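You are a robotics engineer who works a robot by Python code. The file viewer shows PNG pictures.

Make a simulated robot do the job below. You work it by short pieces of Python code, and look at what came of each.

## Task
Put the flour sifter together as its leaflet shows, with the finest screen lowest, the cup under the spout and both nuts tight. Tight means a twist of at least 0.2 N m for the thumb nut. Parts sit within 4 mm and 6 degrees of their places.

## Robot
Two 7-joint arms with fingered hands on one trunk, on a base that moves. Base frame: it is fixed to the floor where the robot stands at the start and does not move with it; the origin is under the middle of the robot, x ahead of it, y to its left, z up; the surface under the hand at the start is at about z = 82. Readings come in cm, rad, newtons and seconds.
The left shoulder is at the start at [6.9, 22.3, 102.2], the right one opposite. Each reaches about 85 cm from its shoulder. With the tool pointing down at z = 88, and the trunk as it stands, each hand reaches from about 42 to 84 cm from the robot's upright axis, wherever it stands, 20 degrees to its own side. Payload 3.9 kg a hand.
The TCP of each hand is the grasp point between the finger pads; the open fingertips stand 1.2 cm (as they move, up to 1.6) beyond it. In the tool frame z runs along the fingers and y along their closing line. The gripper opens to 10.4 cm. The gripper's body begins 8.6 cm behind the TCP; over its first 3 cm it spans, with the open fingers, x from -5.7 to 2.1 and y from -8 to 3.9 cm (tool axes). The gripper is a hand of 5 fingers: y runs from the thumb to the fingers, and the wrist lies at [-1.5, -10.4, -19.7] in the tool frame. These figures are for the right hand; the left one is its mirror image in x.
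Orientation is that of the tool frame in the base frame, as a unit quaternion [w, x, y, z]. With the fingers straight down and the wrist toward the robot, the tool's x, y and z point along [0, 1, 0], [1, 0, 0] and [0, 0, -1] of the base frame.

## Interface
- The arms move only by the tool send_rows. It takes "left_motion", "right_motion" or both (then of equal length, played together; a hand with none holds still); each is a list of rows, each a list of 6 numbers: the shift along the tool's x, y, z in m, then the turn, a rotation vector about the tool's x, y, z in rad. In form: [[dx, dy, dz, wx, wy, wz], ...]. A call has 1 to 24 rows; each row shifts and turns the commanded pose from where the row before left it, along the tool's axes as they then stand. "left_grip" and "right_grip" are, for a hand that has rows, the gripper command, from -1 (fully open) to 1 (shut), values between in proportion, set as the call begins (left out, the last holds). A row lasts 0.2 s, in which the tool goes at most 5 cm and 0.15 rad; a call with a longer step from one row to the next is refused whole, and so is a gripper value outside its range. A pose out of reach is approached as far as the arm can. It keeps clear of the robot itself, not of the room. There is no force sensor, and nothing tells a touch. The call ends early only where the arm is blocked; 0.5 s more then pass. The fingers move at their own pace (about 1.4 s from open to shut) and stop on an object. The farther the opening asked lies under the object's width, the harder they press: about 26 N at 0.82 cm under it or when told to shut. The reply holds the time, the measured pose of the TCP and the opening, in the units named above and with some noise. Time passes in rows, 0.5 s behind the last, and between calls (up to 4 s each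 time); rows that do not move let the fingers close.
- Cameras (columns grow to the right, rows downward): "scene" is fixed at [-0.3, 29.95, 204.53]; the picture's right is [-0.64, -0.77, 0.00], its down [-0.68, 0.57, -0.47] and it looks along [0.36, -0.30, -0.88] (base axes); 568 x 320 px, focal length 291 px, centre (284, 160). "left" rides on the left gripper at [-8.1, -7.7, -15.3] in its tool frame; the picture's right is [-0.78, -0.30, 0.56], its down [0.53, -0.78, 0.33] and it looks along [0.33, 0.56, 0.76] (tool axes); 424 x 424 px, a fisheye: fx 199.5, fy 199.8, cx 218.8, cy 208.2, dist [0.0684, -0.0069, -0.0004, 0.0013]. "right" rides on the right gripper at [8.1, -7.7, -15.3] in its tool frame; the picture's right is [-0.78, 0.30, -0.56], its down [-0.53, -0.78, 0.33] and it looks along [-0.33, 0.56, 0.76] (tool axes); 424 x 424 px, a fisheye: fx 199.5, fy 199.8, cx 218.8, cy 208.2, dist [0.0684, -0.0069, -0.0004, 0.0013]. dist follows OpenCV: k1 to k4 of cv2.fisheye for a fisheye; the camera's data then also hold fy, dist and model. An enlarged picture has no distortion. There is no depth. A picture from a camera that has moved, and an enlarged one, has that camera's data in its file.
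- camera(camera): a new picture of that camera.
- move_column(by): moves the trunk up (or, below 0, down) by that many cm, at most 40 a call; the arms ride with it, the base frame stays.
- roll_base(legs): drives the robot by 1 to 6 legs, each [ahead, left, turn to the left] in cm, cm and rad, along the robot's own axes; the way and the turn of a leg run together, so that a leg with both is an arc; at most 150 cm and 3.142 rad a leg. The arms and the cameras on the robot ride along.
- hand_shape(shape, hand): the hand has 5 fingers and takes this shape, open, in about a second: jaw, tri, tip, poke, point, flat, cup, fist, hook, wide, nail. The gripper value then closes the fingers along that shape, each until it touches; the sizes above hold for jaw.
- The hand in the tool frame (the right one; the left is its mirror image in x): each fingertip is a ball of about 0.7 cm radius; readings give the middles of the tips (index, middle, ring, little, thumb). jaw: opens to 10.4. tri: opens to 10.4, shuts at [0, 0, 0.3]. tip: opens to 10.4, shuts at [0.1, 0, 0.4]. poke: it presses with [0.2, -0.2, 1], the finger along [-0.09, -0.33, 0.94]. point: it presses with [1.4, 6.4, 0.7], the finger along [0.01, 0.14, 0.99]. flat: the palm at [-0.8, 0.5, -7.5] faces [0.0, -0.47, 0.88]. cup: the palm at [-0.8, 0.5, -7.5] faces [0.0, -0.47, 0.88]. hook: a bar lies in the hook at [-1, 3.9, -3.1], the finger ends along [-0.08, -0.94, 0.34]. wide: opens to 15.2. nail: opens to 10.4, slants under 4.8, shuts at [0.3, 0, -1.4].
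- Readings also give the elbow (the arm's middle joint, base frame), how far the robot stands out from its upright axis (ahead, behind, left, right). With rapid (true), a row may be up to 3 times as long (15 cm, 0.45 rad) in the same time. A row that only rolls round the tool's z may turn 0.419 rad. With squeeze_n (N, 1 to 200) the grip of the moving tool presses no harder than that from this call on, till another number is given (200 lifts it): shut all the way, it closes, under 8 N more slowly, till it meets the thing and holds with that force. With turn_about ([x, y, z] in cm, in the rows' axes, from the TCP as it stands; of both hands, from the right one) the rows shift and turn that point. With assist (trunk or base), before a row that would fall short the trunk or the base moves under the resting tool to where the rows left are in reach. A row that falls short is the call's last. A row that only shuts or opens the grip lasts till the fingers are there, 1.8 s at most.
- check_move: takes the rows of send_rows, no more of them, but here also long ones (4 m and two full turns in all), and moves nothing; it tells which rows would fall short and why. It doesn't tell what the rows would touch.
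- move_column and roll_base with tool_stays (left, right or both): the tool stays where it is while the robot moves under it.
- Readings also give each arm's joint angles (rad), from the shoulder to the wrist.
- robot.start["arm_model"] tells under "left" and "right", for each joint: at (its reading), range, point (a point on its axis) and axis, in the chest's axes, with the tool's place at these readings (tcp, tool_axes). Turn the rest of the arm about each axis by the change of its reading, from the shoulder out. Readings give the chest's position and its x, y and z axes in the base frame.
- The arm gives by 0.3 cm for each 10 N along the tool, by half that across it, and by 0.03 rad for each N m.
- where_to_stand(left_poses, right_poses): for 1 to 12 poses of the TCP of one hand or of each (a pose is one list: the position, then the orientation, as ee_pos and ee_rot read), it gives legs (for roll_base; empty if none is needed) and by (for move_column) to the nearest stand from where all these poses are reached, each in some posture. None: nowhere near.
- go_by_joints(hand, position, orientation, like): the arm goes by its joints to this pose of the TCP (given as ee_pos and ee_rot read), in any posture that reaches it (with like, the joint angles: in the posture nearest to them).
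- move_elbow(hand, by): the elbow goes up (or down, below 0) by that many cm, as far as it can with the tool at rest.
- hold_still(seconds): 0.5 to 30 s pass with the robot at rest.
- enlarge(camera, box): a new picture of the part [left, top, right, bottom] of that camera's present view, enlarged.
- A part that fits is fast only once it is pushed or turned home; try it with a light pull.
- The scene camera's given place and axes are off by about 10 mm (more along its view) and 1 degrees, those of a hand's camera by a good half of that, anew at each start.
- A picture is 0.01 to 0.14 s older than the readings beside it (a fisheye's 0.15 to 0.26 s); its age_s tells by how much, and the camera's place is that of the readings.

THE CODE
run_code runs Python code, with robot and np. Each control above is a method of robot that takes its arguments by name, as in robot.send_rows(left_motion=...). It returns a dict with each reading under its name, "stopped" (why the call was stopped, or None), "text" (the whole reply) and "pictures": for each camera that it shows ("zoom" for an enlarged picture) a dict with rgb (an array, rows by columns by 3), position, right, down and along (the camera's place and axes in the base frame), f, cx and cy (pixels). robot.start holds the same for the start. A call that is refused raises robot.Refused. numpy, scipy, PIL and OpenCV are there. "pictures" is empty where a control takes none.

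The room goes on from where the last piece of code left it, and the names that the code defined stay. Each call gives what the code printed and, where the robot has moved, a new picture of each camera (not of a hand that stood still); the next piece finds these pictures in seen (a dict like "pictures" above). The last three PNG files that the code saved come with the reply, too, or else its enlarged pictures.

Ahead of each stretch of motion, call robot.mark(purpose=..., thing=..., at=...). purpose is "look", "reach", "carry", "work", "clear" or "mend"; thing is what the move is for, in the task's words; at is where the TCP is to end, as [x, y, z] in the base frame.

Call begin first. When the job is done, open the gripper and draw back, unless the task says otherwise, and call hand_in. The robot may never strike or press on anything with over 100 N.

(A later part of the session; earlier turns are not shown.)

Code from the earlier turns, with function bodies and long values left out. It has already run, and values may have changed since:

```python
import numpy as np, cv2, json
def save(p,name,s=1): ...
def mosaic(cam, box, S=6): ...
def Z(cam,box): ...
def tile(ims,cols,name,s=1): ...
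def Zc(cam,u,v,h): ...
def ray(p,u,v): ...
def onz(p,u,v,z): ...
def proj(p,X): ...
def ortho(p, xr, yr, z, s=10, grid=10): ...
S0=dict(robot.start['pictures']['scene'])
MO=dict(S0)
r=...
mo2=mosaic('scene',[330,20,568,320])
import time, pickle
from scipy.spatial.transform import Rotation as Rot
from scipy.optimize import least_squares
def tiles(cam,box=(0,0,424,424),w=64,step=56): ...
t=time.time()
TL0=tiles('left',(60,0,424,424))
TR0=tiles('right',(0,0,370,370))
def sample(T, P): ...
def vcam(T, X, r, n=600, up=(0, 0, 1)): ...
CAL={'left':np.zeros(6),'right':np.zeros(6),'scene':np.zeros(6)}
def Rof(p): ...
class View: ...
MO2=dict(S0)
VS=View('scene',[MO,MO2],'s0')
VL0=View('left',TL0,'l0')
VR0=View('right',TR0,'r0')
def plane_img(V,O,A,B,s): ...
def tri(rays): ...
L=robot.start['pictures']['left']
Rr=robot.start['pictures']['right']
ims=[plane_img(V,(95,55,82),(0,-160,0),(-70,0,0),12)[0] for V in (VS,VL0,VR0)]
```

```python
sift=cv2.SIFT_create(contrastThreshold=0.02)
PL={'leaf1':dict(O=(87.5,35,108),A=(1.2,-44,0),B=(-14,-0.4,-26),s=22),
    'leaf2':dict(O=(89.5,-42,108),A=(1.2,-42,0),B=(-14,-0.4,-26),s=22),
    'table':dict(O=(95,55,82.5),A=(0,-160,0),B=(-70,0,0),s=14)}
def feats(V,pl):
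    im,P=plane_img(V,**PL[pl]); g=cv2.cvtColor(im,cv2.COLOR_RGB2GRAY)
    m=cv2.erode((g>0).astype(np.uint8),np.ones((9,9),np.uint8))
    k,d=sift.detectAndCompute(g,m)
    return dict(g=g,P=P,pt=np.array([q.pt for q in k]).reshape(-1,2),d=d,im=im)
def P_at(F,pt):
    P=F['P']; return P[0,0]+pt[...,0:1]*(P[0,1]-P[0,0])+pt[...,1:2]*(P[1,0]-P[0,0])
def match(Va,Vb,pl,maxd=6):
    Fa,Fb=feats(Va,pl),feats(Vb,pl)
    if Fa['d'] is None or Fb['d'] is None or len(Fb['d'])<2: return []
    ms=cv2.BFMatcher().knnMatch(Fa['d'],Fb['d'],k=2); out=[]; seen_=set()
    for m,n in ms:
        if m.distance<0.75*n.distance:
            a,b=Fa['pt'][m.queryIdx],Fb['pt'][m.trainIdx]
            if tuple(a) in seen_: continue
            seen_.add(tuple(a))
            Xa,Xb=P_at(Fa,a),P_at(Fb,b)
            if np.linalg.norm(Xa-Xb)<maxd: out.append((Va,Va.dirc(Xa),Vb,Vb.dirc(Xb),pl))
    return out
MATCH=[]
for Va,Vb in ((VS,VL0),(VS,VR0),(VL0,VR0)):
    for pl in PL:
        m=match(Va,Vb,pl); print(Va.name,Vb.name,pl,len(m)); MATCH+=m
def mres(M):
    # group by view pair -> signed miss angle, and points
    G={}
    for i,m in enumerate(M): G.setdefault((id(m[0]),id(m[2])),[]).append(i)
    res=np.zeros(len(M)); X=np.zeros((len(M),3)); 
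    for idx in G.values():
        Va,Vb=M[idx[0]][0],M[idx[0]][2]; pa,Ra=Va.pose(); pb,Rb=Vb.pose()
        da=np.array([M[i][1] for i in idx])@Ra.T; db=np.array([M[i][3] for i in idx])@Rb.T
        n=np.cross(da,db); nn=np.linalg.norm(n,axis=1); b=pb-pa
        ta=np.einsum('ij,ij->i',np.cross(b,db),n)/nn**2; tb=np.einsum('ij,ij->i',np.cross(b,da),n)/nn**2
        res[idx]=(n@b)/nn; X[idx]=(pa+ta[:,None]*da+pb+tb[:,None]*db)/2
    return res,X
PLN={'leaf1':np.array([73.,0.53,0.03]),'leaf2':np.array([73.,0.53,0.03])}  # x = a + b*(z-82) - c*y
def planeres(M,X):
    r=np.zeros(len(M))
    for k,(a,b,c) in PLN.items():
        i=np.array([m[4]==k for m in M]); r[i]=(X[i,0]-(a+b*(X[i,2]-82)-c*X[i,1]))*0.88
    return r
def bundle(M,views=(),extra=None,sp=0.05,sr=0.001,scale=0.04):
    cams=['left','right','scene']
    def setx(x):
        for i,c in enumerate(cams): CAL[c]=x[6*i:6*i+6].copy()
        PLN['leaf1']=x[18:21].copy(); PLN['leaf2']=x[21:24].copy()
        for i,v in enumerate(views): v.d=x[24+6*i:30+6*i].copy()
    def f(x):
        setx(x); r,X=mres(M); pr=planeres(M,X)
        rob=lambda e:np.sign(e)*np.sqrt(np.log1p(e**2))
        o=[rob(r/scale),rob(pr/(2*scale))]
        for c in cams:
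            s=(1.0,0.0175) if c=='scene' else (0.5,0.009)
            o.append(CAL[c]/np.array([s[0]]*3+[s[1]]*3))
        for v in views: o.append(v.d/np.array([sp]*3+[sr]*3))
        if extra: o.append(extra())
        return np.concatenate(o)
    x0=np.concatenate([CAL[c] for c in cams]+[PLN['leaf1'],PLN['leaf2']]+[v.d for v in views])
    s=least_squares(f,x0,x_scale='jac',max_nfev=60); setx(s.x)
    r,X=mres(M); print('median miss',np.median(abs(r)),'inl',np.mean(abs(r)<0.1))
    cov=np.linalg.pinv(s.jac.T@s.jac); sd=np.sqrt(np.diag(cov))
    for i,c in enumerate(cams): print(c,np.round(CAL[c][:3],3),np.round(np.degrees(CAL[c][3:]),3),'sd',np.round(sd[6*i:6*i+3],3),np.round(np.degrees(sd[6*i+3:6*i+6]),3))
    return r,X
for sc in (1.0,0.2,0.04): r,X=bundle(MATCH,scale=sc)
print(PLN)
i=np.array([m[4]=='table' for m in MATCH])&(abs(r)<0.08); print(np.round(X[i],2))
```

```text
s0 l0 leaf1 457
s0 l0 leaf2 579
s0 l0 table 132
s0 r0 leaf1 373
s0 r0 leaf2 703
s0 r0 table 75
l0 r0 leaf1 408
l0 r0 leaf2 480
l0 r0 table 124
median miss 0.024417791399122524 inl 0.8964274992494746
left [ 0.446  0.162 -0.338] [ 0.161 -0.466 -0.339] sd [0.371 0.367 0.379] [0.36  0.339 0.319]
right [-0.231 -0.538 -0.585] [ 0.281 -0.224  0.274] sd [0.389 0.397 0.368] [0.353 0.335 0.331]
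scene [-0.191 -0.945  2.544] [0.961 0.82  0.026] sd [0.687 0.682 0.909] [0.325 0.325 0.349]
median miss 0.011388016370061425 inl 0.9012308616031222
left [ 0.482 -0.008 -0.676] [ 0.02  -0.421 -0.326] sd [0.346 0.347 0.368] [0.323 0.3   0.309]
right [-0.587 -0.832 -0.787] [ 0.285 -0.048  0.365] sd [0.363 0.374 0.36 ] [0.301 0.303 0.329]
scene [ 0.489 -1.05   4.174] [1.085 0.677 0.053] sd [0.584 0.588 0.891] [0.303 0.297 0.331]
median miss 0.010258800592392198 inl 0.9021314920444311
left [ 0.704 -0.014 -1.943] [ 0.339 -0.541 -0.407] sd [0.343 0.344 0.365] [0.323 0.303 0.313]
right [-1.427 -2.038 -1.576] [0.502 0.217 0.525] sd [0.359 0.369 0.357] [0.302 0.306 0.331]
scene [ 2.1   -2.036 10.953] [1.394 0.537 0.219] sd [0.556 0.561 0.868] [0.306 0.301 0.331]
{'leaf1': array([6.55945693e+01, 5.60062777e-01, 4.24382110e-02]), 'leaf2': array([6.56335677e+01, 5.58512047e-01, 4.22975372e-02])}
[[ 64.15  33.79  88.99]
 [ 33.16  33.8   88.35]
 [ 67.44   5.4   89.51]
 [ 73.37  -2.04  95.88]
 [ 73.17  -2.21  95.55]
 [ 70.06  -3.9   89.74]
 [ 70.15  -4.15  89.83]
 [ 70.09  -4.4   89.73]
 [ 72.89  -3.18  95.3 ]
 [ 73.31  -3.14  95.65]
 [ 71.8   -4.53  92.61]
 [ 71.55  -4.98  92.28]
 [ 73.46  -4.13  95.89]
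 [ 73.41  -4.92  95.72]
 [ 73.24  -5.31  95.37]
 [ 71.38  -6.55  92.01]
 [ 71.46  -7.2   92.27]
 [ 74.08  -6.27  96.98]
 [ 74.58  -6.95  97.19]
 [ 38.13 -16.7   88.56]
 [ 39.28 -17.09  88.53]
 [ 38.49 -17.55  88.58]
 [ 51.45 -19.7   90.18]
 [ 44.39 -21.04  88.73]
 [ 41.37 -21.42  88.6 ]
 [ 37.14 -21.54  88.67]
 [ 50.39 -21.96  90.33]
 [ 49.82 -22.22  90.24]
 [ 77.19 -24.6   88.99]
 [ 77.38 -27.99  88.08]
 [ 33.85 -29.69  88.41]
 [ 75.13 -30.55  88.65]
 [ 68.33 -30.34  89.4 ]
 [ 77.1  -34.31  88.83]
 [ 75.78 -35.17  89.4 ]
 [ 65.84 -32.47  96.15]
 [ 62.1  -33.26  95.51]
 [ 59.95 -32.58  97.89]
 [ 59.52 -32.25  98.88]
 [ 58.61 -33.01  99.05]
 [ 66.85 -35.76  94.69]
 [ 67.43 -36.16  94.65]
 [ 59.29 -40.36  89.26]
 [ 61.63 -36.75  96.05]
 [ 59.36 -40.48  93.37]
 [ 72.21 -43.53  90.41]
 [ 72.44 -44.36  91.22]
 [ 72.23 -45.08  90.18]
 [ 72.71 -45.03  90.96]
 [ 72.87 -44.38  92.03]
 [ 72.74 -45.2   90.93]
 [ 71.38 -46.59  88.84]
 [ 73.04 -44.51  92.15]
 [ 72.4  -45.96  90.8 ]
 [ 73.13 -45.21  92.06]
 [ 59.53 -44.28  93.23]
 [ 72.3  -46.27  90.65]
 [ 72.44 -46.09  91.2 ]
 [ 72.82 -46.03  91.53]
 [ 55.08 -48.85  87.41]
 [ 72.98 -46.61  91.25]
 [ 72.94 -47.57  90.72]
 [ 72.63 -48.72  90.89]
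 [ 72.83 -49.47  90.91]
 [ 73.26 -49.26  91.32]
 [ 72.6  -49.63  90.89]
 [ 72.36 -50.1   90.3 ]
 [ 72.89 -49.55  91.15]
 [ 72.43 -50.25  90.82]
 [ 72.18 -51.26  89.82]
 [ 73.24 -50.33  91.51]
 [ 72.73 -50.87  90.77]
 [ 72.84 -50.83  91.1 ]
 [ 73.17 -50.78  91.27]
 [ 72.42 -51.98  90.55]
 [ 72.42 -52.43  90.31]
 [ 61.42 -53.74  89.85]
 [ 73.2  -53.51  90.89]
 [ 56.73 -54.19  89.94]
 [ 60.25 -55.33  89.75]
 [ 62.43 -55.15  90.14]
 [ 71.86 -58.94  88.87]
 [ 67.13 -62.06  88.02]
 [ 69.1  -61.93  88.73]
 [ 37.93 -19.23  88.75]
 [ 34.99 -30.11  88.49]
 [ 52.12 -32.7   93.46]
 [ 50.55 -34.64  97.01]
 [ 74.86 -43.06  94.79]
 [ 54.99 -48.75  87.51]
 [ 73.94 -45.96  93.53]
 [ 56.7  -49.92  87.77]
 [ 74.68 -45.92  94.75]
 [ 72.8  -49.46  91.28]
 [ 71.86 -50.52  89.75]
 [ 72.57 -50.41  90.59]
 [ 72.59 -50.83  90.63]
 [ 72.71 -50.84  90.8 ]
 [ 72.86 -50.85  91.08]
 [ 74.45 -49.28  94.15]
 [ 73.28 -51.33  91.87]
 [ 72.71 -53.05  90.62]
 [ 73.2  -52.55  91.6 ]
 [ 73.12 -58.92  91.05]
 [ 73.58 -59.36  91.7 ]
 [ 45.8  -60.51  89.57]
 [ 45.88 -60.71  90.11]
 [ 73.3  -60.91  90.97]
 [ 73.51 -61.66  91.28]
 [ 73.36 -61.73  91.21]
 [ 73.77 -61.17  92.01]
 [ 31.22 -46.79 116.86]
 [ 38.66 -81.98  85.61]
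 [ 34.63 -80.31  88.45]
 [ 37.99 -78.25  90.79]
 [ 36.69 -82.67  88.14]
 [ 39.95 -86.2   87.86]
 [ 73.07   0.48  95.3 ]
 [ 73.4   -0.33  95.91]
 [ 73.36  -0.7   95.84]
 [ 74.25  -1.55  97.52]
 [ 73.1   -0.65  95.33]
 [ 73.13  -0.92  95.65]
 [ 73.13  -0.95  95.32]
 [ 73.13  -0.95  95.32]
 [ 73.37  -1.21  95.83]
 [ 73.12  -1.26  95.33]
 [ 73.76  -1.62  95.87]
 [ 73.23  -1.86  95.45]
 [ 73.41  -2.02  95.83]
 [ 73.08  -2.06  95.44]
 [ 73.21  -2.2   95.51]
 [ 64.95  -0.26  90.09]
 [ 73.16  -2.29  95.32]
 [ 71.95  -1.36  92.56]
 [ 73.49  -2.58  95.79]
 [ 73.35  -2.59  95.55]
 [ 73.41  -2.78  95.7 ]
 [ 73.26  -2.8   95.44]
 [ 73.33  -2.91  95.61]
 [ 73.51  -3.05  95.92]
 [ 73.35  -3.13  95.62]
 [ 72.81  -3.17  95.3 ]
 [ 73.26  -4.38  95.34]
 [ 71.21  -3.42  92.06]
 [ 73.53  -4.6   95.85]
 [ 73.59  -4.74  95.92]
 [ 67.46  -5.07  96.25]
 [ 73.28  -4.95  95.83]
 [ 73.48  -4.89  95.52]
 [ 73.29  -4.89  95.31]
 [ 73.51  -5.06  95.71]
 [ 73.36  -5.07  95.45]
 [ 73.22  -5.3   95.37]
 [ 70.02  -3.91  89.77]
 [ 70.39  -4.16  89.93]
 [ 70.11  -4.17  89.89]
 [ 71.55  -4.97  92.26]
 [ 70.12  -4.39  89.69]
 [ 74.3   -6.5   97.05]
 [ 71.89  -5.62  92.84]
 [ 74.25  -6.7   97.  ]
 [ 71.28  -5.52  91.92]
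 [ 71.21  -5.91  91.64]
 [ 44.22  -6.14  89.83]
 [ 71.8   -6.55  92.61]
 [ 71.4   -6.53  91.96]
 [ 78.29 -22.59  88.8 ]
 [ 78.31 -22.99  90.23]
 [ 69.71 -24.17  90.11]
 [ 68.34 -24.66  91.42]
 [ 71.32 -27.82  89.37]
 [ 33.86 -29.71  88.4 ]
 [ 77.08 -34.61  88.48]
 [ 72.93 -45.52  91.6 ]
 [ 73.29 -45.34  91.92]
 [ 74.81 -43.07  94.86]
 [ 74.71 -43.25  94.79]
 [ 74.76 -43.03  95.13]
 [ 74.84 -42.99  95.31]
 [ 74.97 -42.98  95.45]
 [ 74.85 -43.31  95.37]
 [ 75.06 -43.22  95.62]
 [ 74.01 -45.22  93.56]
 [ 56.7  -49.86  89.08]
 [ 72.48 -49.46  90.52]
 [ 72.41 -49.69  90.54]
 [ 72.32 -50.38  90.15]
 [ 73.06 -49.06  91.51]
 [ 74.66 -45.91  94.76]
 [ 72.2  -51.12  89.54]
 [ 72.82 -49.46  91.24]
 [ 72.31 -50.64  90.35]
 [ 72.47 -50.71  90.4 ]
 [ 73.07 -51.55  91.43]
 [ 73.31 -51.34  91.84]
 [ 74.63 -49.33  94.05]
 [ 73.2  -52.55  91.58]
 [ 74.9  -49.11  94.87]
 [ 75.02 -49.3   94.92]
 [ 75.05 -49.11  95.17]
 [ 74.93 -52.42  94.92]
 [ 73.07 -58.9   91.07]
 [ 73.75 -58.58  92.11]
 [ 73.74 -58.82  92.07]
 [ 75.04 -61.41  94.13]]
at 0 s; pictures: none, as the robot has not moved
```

```python
def mres(M):
    G={}
    for i,m in enumerate(M): G.setdefault((id(m[0]),id(m[2])),[]).append(i)
    res=np.zeros(len(M)); X=np.zeros((len(M),3)); D=np.zeros(len(M)); SN=np.zeros(len(M))
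    for idx in G.values():
        Va,Vb=M[idx[0]][0],M[idx[0]][2]; pa,Ra=Va.pose(); pb,Rb=Vb.pose()
        da=np.array([M[i][1] for i in idx])@Ra.T; db=np.array([M[i][3] for i in idx])@Rb.T
        n=np.cross(da,db); nn=np.linalg.norm(n,axis=1); b=pb-pa
        ta=np.einsum('ij,ij->i',np.cross(b,db),n)/nn**2; tb=np.einsum('ij,ij->i',np.cross(b,da),n)/nn**2
        D[idx]=np.hypot(ta,tb)/100; SN[idx]=nn
        res[idx]=(n@b)/nn; X[idx]=(pa+ta[:,None]*da+pb+tb[:,None]*db)/2
    mres.D=D; mres.SN=SN
    return res/D,X
def planeres(M,X):
    r=np.zeros(len(M)); tag=np.array([m[4] for m in M])
    for k,(a,b,c) in PLN.items():
        i=tag==k; r[i]=(X[i,0]-(a+b*(X[i,2]-82)-c*X[i,1]))*0.88
    return r/mres.D*mres.SN*2
for c in CAL: CAL[c]=np.zeros(6)
PLN={'leaf1':np.array([73.,0.53,0.03]),'leaf2':np.array([73.,0.53,0.03])}
for sc in (1.0,0.2,0.04): r,X=bundle(MATCH,scale=sc)
print(PLN)
i=np.array([m[4]=='table' for m in MATCH])&(abs(r)<0.08)&(X[:,0]<70); print(np.round(X[i],2).tolist())
```

```text
median miss 0.0253450506440591 inl 0.9021314920444311
left [0.302 0.013 0.259] [ 0.024 -0.224 -0.172] sd [0.384 0.379 0.386] [0.375 0.36  0.326]
right [ 0.079 -0.225 -0.306] [-0.067 -0.241  0.277] sd [0.399 0.408 0.372] [0.371 0.349 0.332]
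scene [ 0.253  0.117 -0.145] [1.099 0.426 0.17 ] sd [0.777 0.756 0.926] [0.337 0.344 0.365]
median miss 0.008762607312011384 inl 0.9075352746922846
left [ 0.333 -0.064  0.143] [-0.011 -0.411 -0.309] sd [0.349 0.349 0.369] [0.323 0.3   0.307]
right [-0.045 -0.1   -0.292] [ 0.212 -0.084  0.351] sd [0.366 0.377 0.361] [0.302 0.302 0.328]
scene [-0.352 -0.13  -0.123] [1.088 0.643 0.06 ] sd [0.609 0.61  0.9  ] [0.301 0.296 0.331]
median miss 0.008546790828088143 inl 0.9072350645451817
left [ 0.293 -0.128  0.117] [ 0.163 -0.502 -0.357] sd [0.345 0.347 0.367] [0.318 0.294 0.306]
right [-0.071 -0.078 -0.267] [0.396 0.07  0.457] sd [0.363 0.373 0.361] [0.293 0.297 0.327]
scene [-0.299  0.036 -0.104] [1.237 0.576 0.143] sd [0.591 0.596 0.898] [0.298 0.291 0.328]
{'leaf1': array([7.47688638e+01, 5.64143122e-01, 4.38641065e-02]), 'leaf2': array([7.48133365e+01, 5.62153561e-01, 4.36544683e-02])}
[[69.35, 42.08, 80.89], [68.61, 41.72, 82.28], [33.18, 41.69, 81.66], [38.91, -16.03, 81.83], [40.22, -16.48, 81.8], [39.31, -17.01, 81.85], [54.15, -19.45, 83.63], [46.06, -20.99, 82.0], [42.62, -21.43, 81.86], [37.78, -21.57, 81.95], [52.94, -22.05, 83.8], [52.28, -22.34, 83.7], [34.02, -30.9, 81.66], [66.34, -34.95, 89.69], [63.89, -34.16, 92.43], [63.4, -33.8, 93.57], [62.36, -34.66, 93.76], [63.12, -43.06, 82.55], [65.81, -38.93, 90.31], [63.43, -43.34, 86.65], [63.21, -43.21, 87.25], [63.42, -47.55, 87.07], [58.31, -52.77, 80.44], [65.57, -58.37, 83.2], [60.44, -58.85, 83.09], [60.21, -58.88, 83.31], [64.23, -60.18, 83.08], [66.73, -59.97, 83.52], [38.68, -18.93, 82.05], [35.33, -31.37, 81.76], [54.93, -34.32, 87.38], [55.7, -36.07, 87.7], [53.15, -36.55, 91.44], [58.21, -52.67, 80.54], [60.17, -54.0, 80.83], [64.72, -54.94, 80.75], [47.73, -66.13, 82.9], [47.83, -66.37, 83.51], [31.14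, -50.49, 114.15], [35.12, -83.56, 82.42], [39.53, -90.53, 78.54], [34.95, -88.69, 81.74], [38.78, -86.29, 84.45], [37.29, -91.35, 81.4], [41.01, -95.37, 81.08], [69.55, 2.78, 83.51], [34.03, -30.92, 81.66], [60.18, -53.93, 82.34]]
at 0 s; pictures: none, as the robot has not moved
```

```python
from scipy.ndimage import map_coordinates, gaussian_filter
def vc(V,X,r,n=600,up=(0,0,1)): return vcam(V.tiles(),X,r,n,up)
def circ(c,r,nrm=(0,0,1),N=120,a=(0,2*np.pi)):
    n=np.array(nrm,float); n/=np.linalg.norm(n); e1=np.array([1.,0,0])-n*n[0]; e1/=np.linalg.norm(e1); e2=np.cross(n,e1)
    t=np.linspace(a[0],a[1],N,endpoint=False); return np.array(c,float)+r*(np.cos(t)[:,None]*e1+np.sin(t)[:,None]*e2)
def draw(p,curves,col=(255,0,255),grid=0,dots=True):
    im=p['rgb'].copy()
    if grid:
        for k in range(0,im.shape[1],grid):
            cv2.line(im,(k,0),(k,6),(255,255,0),1); cv2.line(im,(0,k),(6,k),(255,255,0),1)
            if k%(2*grid)==0 and k: cv2.putText(im,str(k),(k-12,17),0,0.35,(255,255,0),1); cv2.putText(im,str(k),(7,k+4),0,0.35,(255,255,0),1)
    for C in curves:
        uv=proj(p,np.atleast_2d(C))
        for u,v in uv:
            if 0<=u<im.shape[1] and 0<=v<im.shape[0]: cv2.circle(im,(int(round(u*16)),int(round(v*16))),14,col,-1,cv2.LINE_AA,4)
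    return im
def edges(p,P,Tn,w,sig=1.0,thr=1.5):
    # P: model points, Tn: tangents; returns measured pixel, normal, strength
    if 'g' not in p: p['g']=[gaussian_filter(p['rgb'][...,k].astype(float),sig) for k in range(3)]
    uv=proj(p,P); t=proj(p,P+Tn*0.01)-uv; t/=np.linalg.norm(t,axis=1,keepdims=True)+1e-12; n=np.stack([t[:,1],-t[:,0]],1)
    wp=w*p['f']/np.linalg.norm(P.mean(0)-p['position']); s=np.arange(-np.ceil(wp)-1,np.ceil(wp)+1.01,0.5)
    Q=uv[:,None]+s[None,:,None]*n[:,None]
    pr=sum(np.stack([map_coordinates(g,[Q[...,1]+k*t[:,1:2],Q[...,0]+k*t[:,0:1]],order=1,mode='nearest') for g in p['g']],-1) for k in (-2,0,2))/3
    G=np.linalg.norm(np.gradient(pr,axis=1),axis=2)*2
    loc=np.zeros_like(G,bool); loc[:,1:-1]=(G[:,1:-1]>=G[:,:-2])&(G[:,1:-1]>G[:,2:])
    sc=np.where(loc,np.sqrt(G)*np.exp(-0.5*(s/wp)**2*2),0); k=np.clip(sc.argmax(1),1,len(s)-2); i=np.arange(len(P))
    a,b,c=G[i,k-1],G[i,k],G[i,k+1]; off=s[k]+0.25*(a-c)/np.minimum(a-2*b+c,-1e-6)
    h,wd=p['rgb'].shape[:2]
    ok=(sc.max(1)>0)&(b>thr)&(uv[:,0]>3)&(uv[:,0]<wd-4)&(uv[:,1]>3)&(uv[:,1]<h-4)
    return uv+off[:,None]*n,n,ok
def fitmodel(ps,model,x0,ws=(0.2,0.1,0.06),free=None,prior=None,quiet=False):
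    # model(x,p)-> list of (points,tangents)
    x=np.array(x0,float); free=np.arange(len(x)) if free is None else np.array(free)
    def cat(x,p):
        m=model(x,p); return np.concatenate([a for a,b in m]),np.concatenate([b for a,b in m])
    for w in ws:
        E=[edges(p,*cat(x,p),w) for p in ps]
        def f(y):
            xx=x.copy(); xx[free]=y; o=[]
            for p,(m,n,ok) in zip(ps,E):
                P,_=cat(xx,p); k=np.linalg.norm(P.mean(0)-p['position'])/p['f']
                o.append((np.einsum('ij,ij->i',proj(p,P)-m,n)*k)[ok])
            if prior: o.append(prior(xx))
            return np.concatenate(o)
        s=least_squares(f,x[free],loss='cauchy',f_scale=max(w/5,0.01)); x[free]=s.x
    if not quiet: print('fit',np.round(x,3),'med',np.round(np.median(abs(s.fun)),3),'inl',np.round(np.mean(abs(s.fun)<0.025),2))
    return x
def CT(c,r,nrm=(0,0,1),N=90,a=(0,2*np.pi)):
    P=circ(c,r,nrm,N,a); n=np.array(nrm,float); T=np.cross(n,P-np.array(c,float)); return P,T/np.linalg.norm(T,axis=1,keepdims=True)
def show(ps,model,x,name,cols=3,grid=50):
    tile([draw(p,[a for a,b in model(x,p)] if model else [],grid=grid) for p in ps],cols,name)
def look(Vs,X,r,n=600): return [vc(V,X,r,n) for V in Vs]
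def pick(ps,uvs):
    X,e=tri([ray(p,*uv) for p,uv in zip(ps,uvs) if uv is not None]); print(np.round(X,2),np.round(e,2)); return X
V3=[VS,VL0,VR0]
A=look(V3,(54.5,-18.3,83.5),7); B=look(V3,(70,-23,83.5),7); C=look(V3,(44,13.5,84),8)
show(A+B+C,None,None,'a.png')
```

```text
at 0 s; pictures: a.png
```

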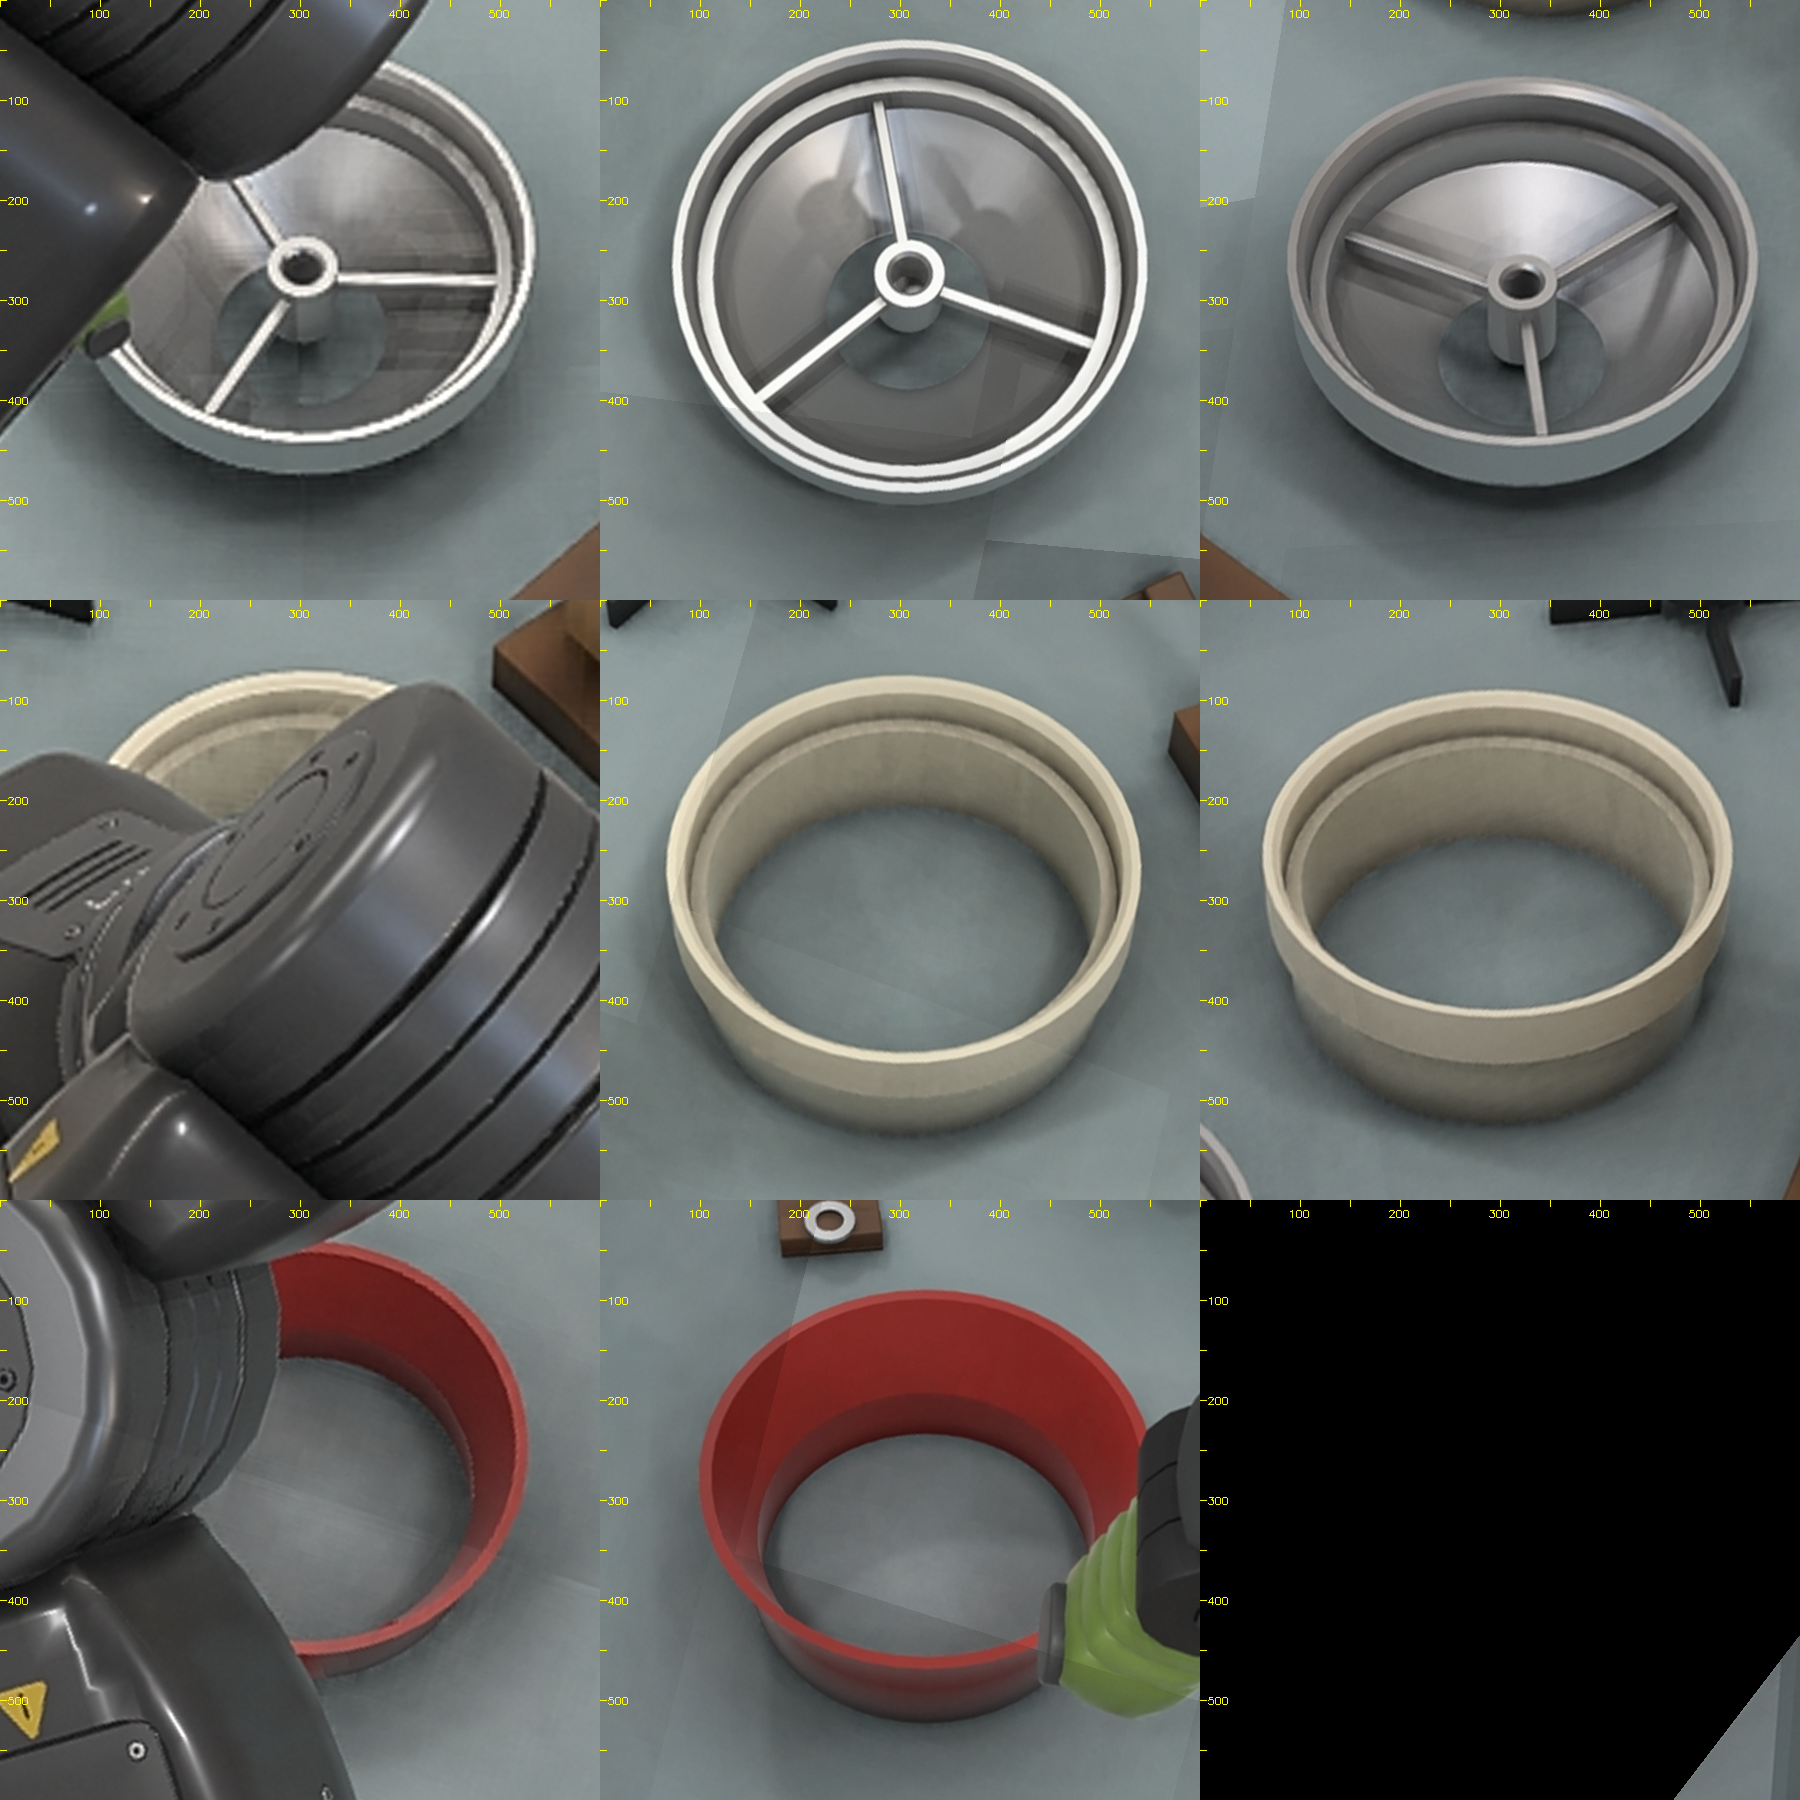

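```python
def circ_pts(ps,pts,x0,free=(0,1,2,3),quiet=False):
    x=np.array(x0,float); free=list(free)
    def f(y):
        xx=x.copy(); xx[free]=y
        return np.array([np.linalg.norm(onz(p,u,v,xx[2])[:2]-xx[:2])-xx[3] for p,l in zip(ps,pts) for u,v in l])
    s=least_squares(f,x[free]); x[free]=s.x
    if not quiet: print('circ',np.round(x,2),'rms',np.round(np.sqrt(np.mean(s.fun**2)),3))
    return x
M1=lambda x,p:[CT(x[:3],x[3])]
print('funnel')
x=circ_pts(A,[[(536,243),(300,443)],[(73,265),(547,265),(310,40),(310,492)],[(88,255),(557,255),(322,76),(322,446)]],(54,-18,85,5.5)); fx=fitmodel(A,M1,x,(0.08,0.05))
x=circ_pts(A,[[(267,266),(337,266),(302,236),(302,296)],[(274,273),(344,273),(309,240),(309,307)],[(288,282),(356,282),(322,256),(322,309)]],(54,-18,85,1)); fitmodel(A,M1,x,(0.06,0.04))
print('hole',);circ_pts(A,[[],[(286,273),(332,273),(309,251),(309,295)],[(300,282),(345,282),(322,265),(322,300)]],x)
print('spout');circ_pts(A,[[(216,330),(385,330),(300,403)],[(227,310),(390,310),(309,390),(280,238)],[(238,365),(404,365),(322,428)]],(54,-18,81,2))
print('rim inner');circ_pts(A,[[],[(85,265),(536,265),(310,50),(310,482)],[(98,255),(547,255),(322,438)]],fx)
print('ledge inner');circ_pts(A,[[],[(113,275),(506,275),(310,90),(310,464)],[(125,280),(518,280),(322,132)]],fx)
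print('ledge outer');circ_pts(A,[[],[(98,275),(521,275),(310,77),(310,477)],[(111,280),(533,280),(322,121)]],fx)
print('band bottom');circ_pts(A,[[(300,474)],[(310,505)],[(322,487)]],fx,free=[2])
print('ring')
x=circ_pts(B,[[],[(67,267),(541,267),(304,76),(304,463)],[(63,250),(532,250),(298,90),(298,418)]],(70,-23,85,5.5)); rx=fitmodel(B[1:],M1,x,(0.08,0.05))
print('inner wall top');circ_pts(B,[[],[(106,290),(501,290),(304,130)],[(101,285),(494,285),(298,147)]],rx,free=[2,3])
print('inner wall bottom');circ_pts(B,[[],[(304,208),(150,277),(458,277)],[(298,237),(150,295),(446,295)]],rx,free=[2,3])
print('band bottom');circ_pts(B,[[],[(304,498)],[(298,464)]],rx,free=[2])
print('outer bottom');circ_pts(B,[[],[(304,535)],[(298,527)]],(rx[0],rx[1],81,5),free=[3])
print('hopper')
x=circ_pts(C,[[(527,240),(330,453),(350,44)],[(100,280),(325,90),(325,469),(520,170)]],(44,13,86,6)); hx=fitmodel(C[:2],M1,x,(0.08,0.05))
print('inner bottom');circ_pts(C,[[(310,158),(460,260)],[(325,234),(165,350),(470,300)]],hx,free=[2,3])
print('outer bottom');circ_pts(C,[[],[(325,522)]],(hx[0],hx[1],81,5),free=[3])
Pb=[vc(VS,(45,-63,92),16),vc(VR0,(45,-60,92),16)]; Pc=[vc(VS,(82,-92,84),9)]; Ps=look(V3,(45,-3.5,89),10)
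show(Pb+Pc+Ps,None,None,'a.png')
```

```text
funnel
circ [ 54.82 -18.67  85.34   5.35] rms 0.034
fit [ 54.83  -18.666  85.335   5.342] med 0.009 inl 0.88
circ [ 54.84 -18.67  84.16   0.8 ] rms 0.02
fit [ 54.831 -18.664  84.204   0.81 ] med 0.005 inl 0.99
hole
circ [ 54.86 -18.67  84.13   0.53] rms 0.009
spout
circ [ 54.86 -18.67  81.17   2.  ] rms 0.029
rim inner
circ [ 54.83 -18.69  85.24   5.1 ] rms 0.018
ledge inner
circ [ 54.83 -18.67  84.31   4.52] rms 0.007
ledge outer
circ [ 54.84 -18.67  84.33   4.85] rms 0.015
band bottom
circ [ 54.83 -18.67  83.75   5.34] rms 0.038
ring
circ [ 69.78 -23.02  85.49   5.36] rms 0.037
fit [ 69.801 -23.014  85.483   5.353] med 0.013 inl 0.83
inner wall top
circ [ 69.8  -23.01  84.44   4.52] rms 0.006
inner wall bottom
circ [ 69.8  -23.01  81.58   4.34] rms 0.045
band bottom
circ [ 69.8  -23.01  83.94   5.35] rms 0.006
outer bottom
circ [ 69.8  -23.01  81.     4.64] rms 0.019
hopper
circ [44.76 13.17 86.01  5.9 ] rms 0.032
fit [44.674 13.114 86.094  5.858] med 0.008 inl 0.85
inner bottom
circ [44.67 13.11 81.21  4.54] rms 0.073
outer bottom
circ [44.67 13.11 81.    4.72] rms 0.0
at 0 s; pictures: a.png
```

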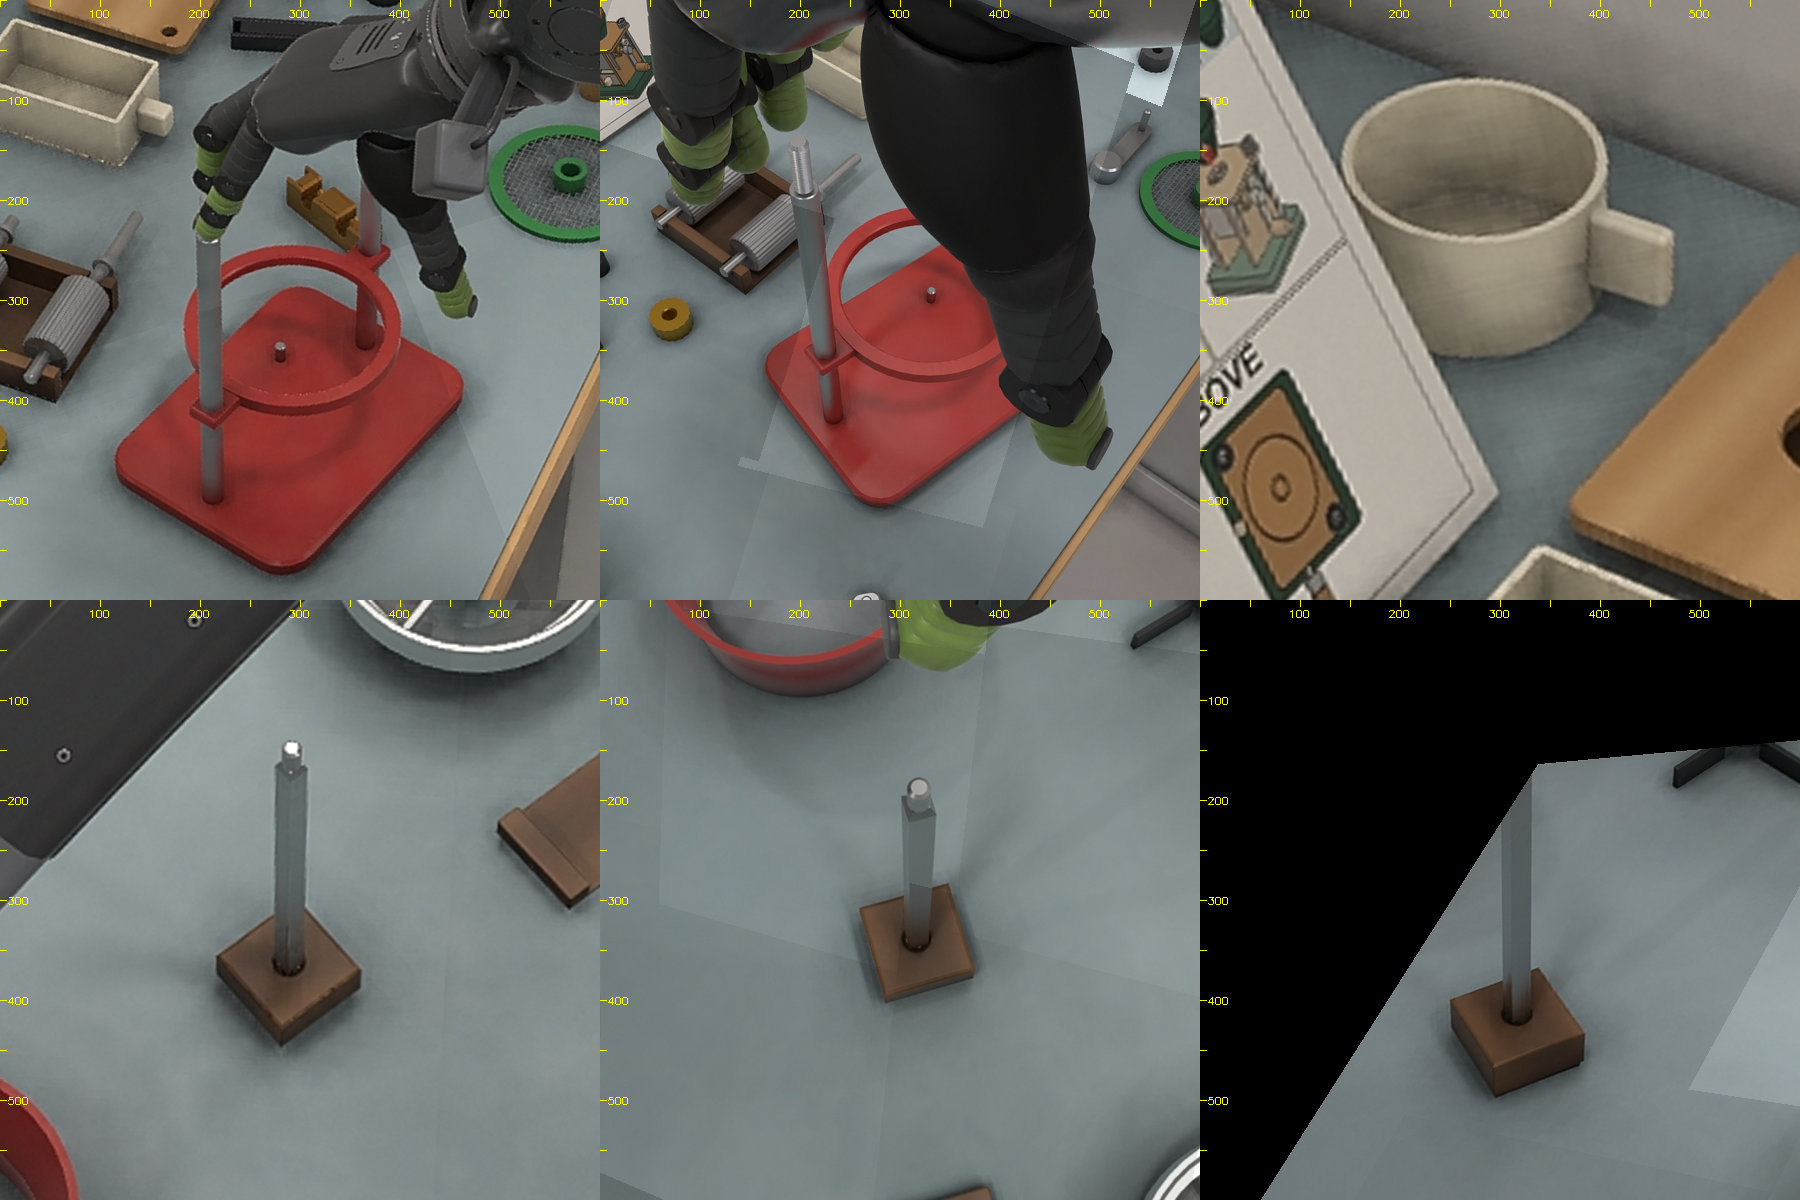

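```python
ZT=81.15
print('shaft top');pick(Ps[:2],[(292,147),(319,187)]); print('shaft foot');pick(Ps,[(289,366),(317,339),(317,414)])
print('shoulder');pick(Ps[:2],[(291,168),(319,207)])
print('post L foot');pf=pick(Pb,[(212,497),(233,417)]); print('pin top');pick(Pb,[(280,345),(331,290)])
def atxy(p,uv,xy):
    o,d=ray(p,*uv); t=((np.array(xy[:2])-o[:2])@d[:2])/(d[:2]@d[:2]); return np.round(o+t*d,2)
print('post L top',atxy(Pb[1],(199,143),pf),'shoulder',atxy(Pb[1],(205,192),pf),atxy(Pb[0],(208,238),pf))
print('post R foot',onz(Pb[0],366,343,pf[2]))
x=circ_pts(Pb,[[(185,325),(400,320),(290,245),(295,405)],[(228,290),(330,375),(300,209)]],(45,-63,91,5.5))
x=circ_pts(Pb,[[(195,325),(388,320),(290,255)],[(240,290),(330,363),(300,220)]],x)
print('plate',[np.round(onz(Pb[0],u,v,pf[2]),2) for u,v in [(116,455),(280,566),(463,385),(295,288)]])
print('cup')
for zt in (85.5,86,86.5,87):
    x=circ_pts(Pc,[[(142,160),(408,160),(275,78),(275,243)]],(82,-92,zt,4),free=[0,1,3]); print('  bottom',atxy(Pc[0],(280,357),x),circ_pts(Pc,[[(280,357)]],(x[0],x[1],ZT,4),free=[3],quiet=True),'handle',atxy(Pc[0],(468,243),x),onz(Pc[0],468,243,zt-1))
MOc=VS.tiles()[0]; MOc2=VS.tiles()[1]
print('oat leaflet corners',onz(MOc,1479,375,ZT),onz(MOc,1178,585,ZT)); 
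print('tops',tri([ray(VR0.tiles()[0],*proj(VR0.tiles()[0],VR0.pose()[0]+VR0.pose()[1]@(VR0.R0.T@ray(Rr,332,152)[1]))),ray(MOc,1412,59)]))
print('table corners',onz(MOc,1450,212,ZT),onz(MOc,1810,450,ZT),onz(MOc,76,1109,ZT),onz(MOc,567,1808,ZT),onz(MOc,1880,632,ZT))
print('floor wall',onz(MOc2,330,870,0),onz(MOc2,900,1330,0),'leg',onz(MOc2,262,865,0),'side table foot',onz(MOc2,905,1435,0),'top',onz(MOc2,1100,1790,75),onz(MOc2,1425,1240,75))
o=ortho(MOc,(25,100),(-105,-35),ZT,s=16,grid=5); save(o,'a.png')
```

```text
shaft top
[45.47 -3.54 99.01] [0. 0.]
shaft foot
[45.64 -3.45 82.97] [0.1  0.06 0.08]
shoulder
[45.51 -3.53 97.57] [0.01 0.01]
post L foot
[ 46.72 -55.68  82.46] [0.06 0.06]
pin top
[ 47.82 -66.27  83.7 ] [0.02 0.02]
post L top [ 46.55 -55.9  105.56] shoulder [ 46.57 -55.87 102.79] [ 46.53 -55.79 102.83]
post R foot [ 43.98223611 -69.53701614  82.46376559]
circ [ 45.35 -62.89  90.11   5.82] rms 0.053
circ [ 45.68 -63.41  89.22   5.25] rms 0.025
plate [array([ 52.89, -56.03,  82.46]), array([ 41.38, -53.09,  82.46]), array([ 37.73, -69.04,  82.46]), array([ 49.5 , -71.62,  82.46])]
cup
circ [ 85.39 -95.67  85.5    4.06] rms 0.013
  bottom [ 85.27 -95.75  77.65] [ 85.38675377 -95.67356949  81.15         4.19345848] handle [ 80.36 -98.81  82.39] [ 78.96396688 -96.5799133   84.5       ]
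circ [ 85.03 -95.15  86.     4.05] rms 0.013
  bottom [ 84.92 -95.22  78.19] [ 85.0275904  -95.1450278   81.15         3.55480976] handle [ 80.02 -98.27  82.9 ] [ 78.63453206 -96.05199914  85.        ]
circ [ 84.67 -94.62  86.5    4.03] rms 0.012
  bottom [ 84.56 -94.69  78.72] [ 84.66842703 -94.61648611  81.15         2.91632648] handle [ 79.68 -97.73  83.41] [ 78.30509725 -95.52408498  85.5       ]
circ [ 84.31 -94.09  87.     4.01] rms 0.012
  bottom [ 84.2  -94.16  79.25] [ 84.30926367 -94.08794442  81.15         2.27814774] handle [ 79.34 -97.19  83.92] [ 77.97566243 -94.99617082  86.        ]
oat leaflet corners [ 78.87667485 -87.35288119  81.15      ] [ 77.71726879 -46.07627723  81.15      ]
tops (array([ 91.95357331, -84.05696756, 109.238777  ]), [0.4555139401786796, 0.45551394017868024])
table corners [  97.96957249 -102.87717111   81.15      ] [  51.00224424 -104.66807947   81.15      ] [92.85939488 53.93335525 81.15      ] [26.74164902 50.98298814 81.15      ] [ 32.47350463 -91.42336269  81.15      ]
floor wall [  30.47236869 -104.02065299    0.        ] [-5.23343210e+01 -1.07705118e+02  2.84217094e-14] leg [ 36.84334121 -97.63111266   0.        ] side table foot [-5.91752257e+01 -9.75234382e+01 -2.84217094e-14] top [-58.13099774 -40.31741221  75.        ] [-55.41360131 -93.89280193  75.        ]
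at 0 s; pictures: a.png
```

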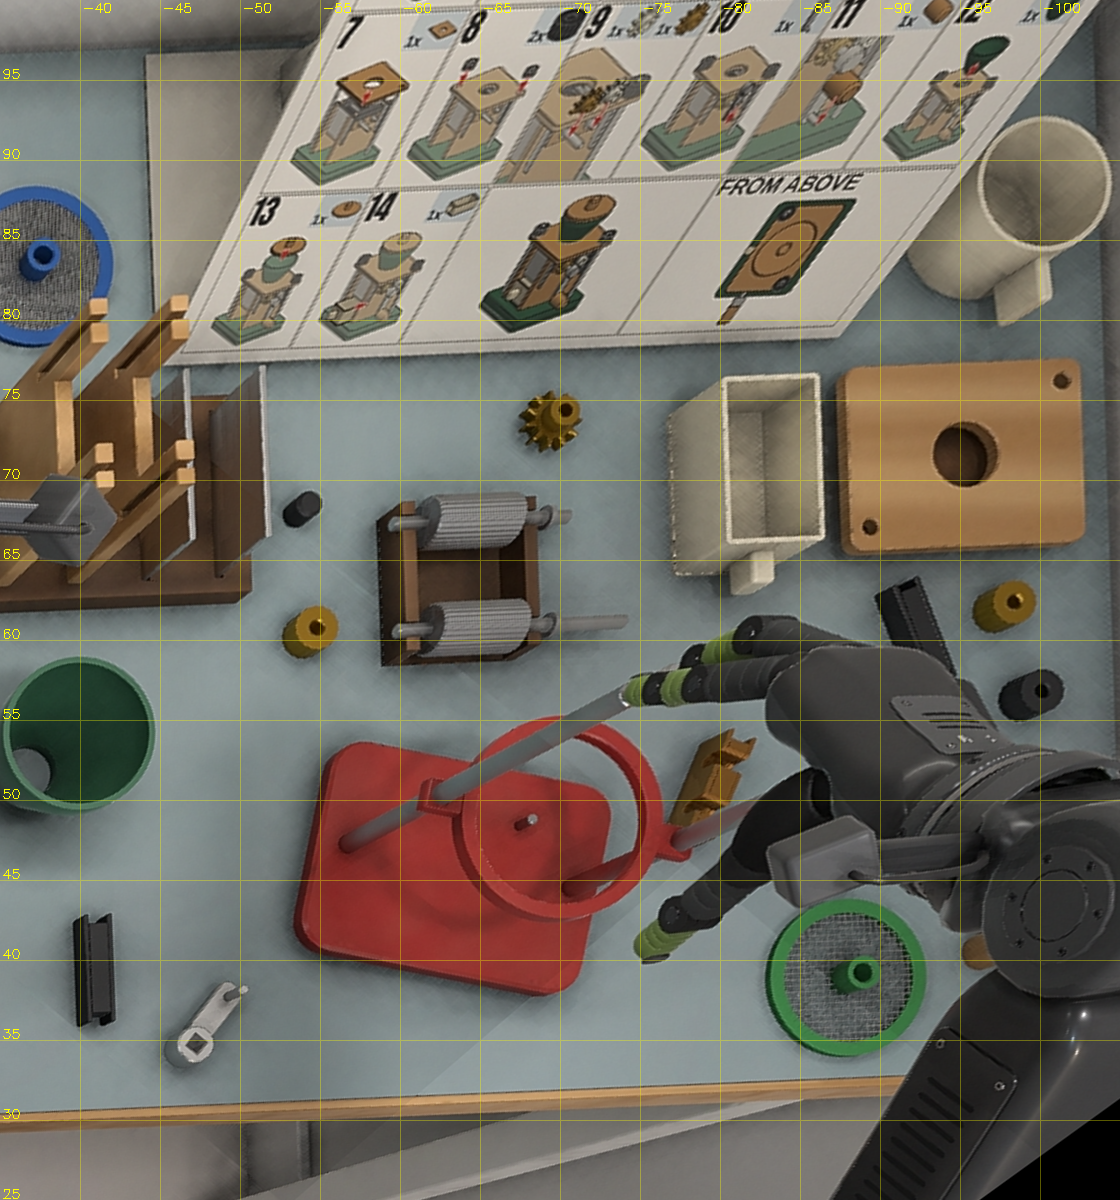

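```python
AM=robot.start['arm_model']
def q2R(q): q=np.array(q,float); return Rot.from_quat([q[1],q[2],q[3],q[0]]).as_matrix()
def R2q(R): x,y,z,w=Rot.from_matrix(R).as_quat(); return [float(w),float(x),float(y),float(z)]
def orth(R): U,_,Vt=np.linalg.svd(np.array(R,float)); return U@Vt
def rv(a,t):
    K=np.array([[0,-a[2],a[1]],[a[2],0,-a[0]],[-a[1],a[0],0]]); return np.eye(3)+np.sin(t)*K+(1-np.cos(t))*K@K
KM={h:dict(at=np.array(AM[h]['at']),P=np.array(AM[h]['point']),A=np.array(AM[h]['axis'])/np.linalg.norm(AM[h]['axis'],axis=1,keepdims=True),
      tcp=np.array(AM[h]['tcp']),R=orth(np.array(AM[h]['tool_axes']).T),lim=np.array(AM[h]['range'])) for h in AM}
def fk(h,q,chest):
    k=KM[h]; R=chest[1].copy(); t=chest[0].copy(); Ps=[];As=[]
    for i in range(7):
        Ps.append(R@k['P'][i]+t); As.append(R@k['A'][i])
        Ri=rv(k['A'][i],q[i]-k['at'][i]); t=t+R@(k['P'][i]-Ri@k['P'][i]); R=R@Ri
    return R@k['tcp']+t,R@k['R'],np.array(Ps),np.array(As)
def chest_of(r): return np.array(r['chest position'],float),orth(np.array(r['chest axes']).T)
st=robot.start
for h in ('left','right'):
    p,R,Ps,As=fk(h,st[h+'_joint angles'],chest_of(st)); print(h,np.round(p,2),st[h+'_ee_pos'],np.round(Ps[[1,3,5]],1).tolist())
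    c=st['pictures'][h]; print('  cam in tool',np.round((c['position']-p)@R,2),np.round((c['position']-st[h+'_ee_pos'])@q2R(st[h+'_ee_rot']),2), np.round(R.T@Rof(c),3).tolist())
W=look(V3,(67,-39,90),13); G=[vc(VS,(45,-80,120),26),vc(VS,(40,-5,120),26)]
show(W+G+[vc(VS,(0,0,95),45)],None,None,'a.png')
sm=[vc(VR0,(35.5,-47.5,82),4),vc(VR0,(60,-54,82),3),vc(VR0,(67.5,-53,82),3),vc(VL0,(42,27,82),5),vc(VL0,(46,44,83),4),vc(VL0,(61.5,8.5,82.5),5),
    vc(VS,(35.5,-47.5,82),4),vc(VR0,(38.5,-87,82),6),vc(VR0,(61.5,8.5,82.5),5)]
show(sm,None,None,'b.png')
```

```text
left [ 50.    -4.65 110.48] [50.32, -4.82, 110.28] [[6.8, 22.3, 102.3], [37.6, 22.1, 113.6], [39.5, -3.1, 130.2]]
  cam in tool [ -8.59  -7.5  -14.89] [ -8.38  -7.85 -15.1 ] [[-0.774, 0.536, 0.336], [-0.297, -0.777, 0.554], [0.559, 0.329, 0.761]]
right [ 35.93 -49.31 112.88] [36.03, -49.65, 112.6] [[6.8, -22.3, 102.3], [4.7, -53.9, 110.8], [25.5, -50.8, 132.6]]
  cam in tool [  7.86  -7.4  -15.11] [  8.19  -7.53 -15.37] [[-0.777, -0.534, -0.333], [0.296, -0.777, 0.555], [-0.556, 0.333, 0.762]]
at 0 s; pictures: a.png, b.png
```

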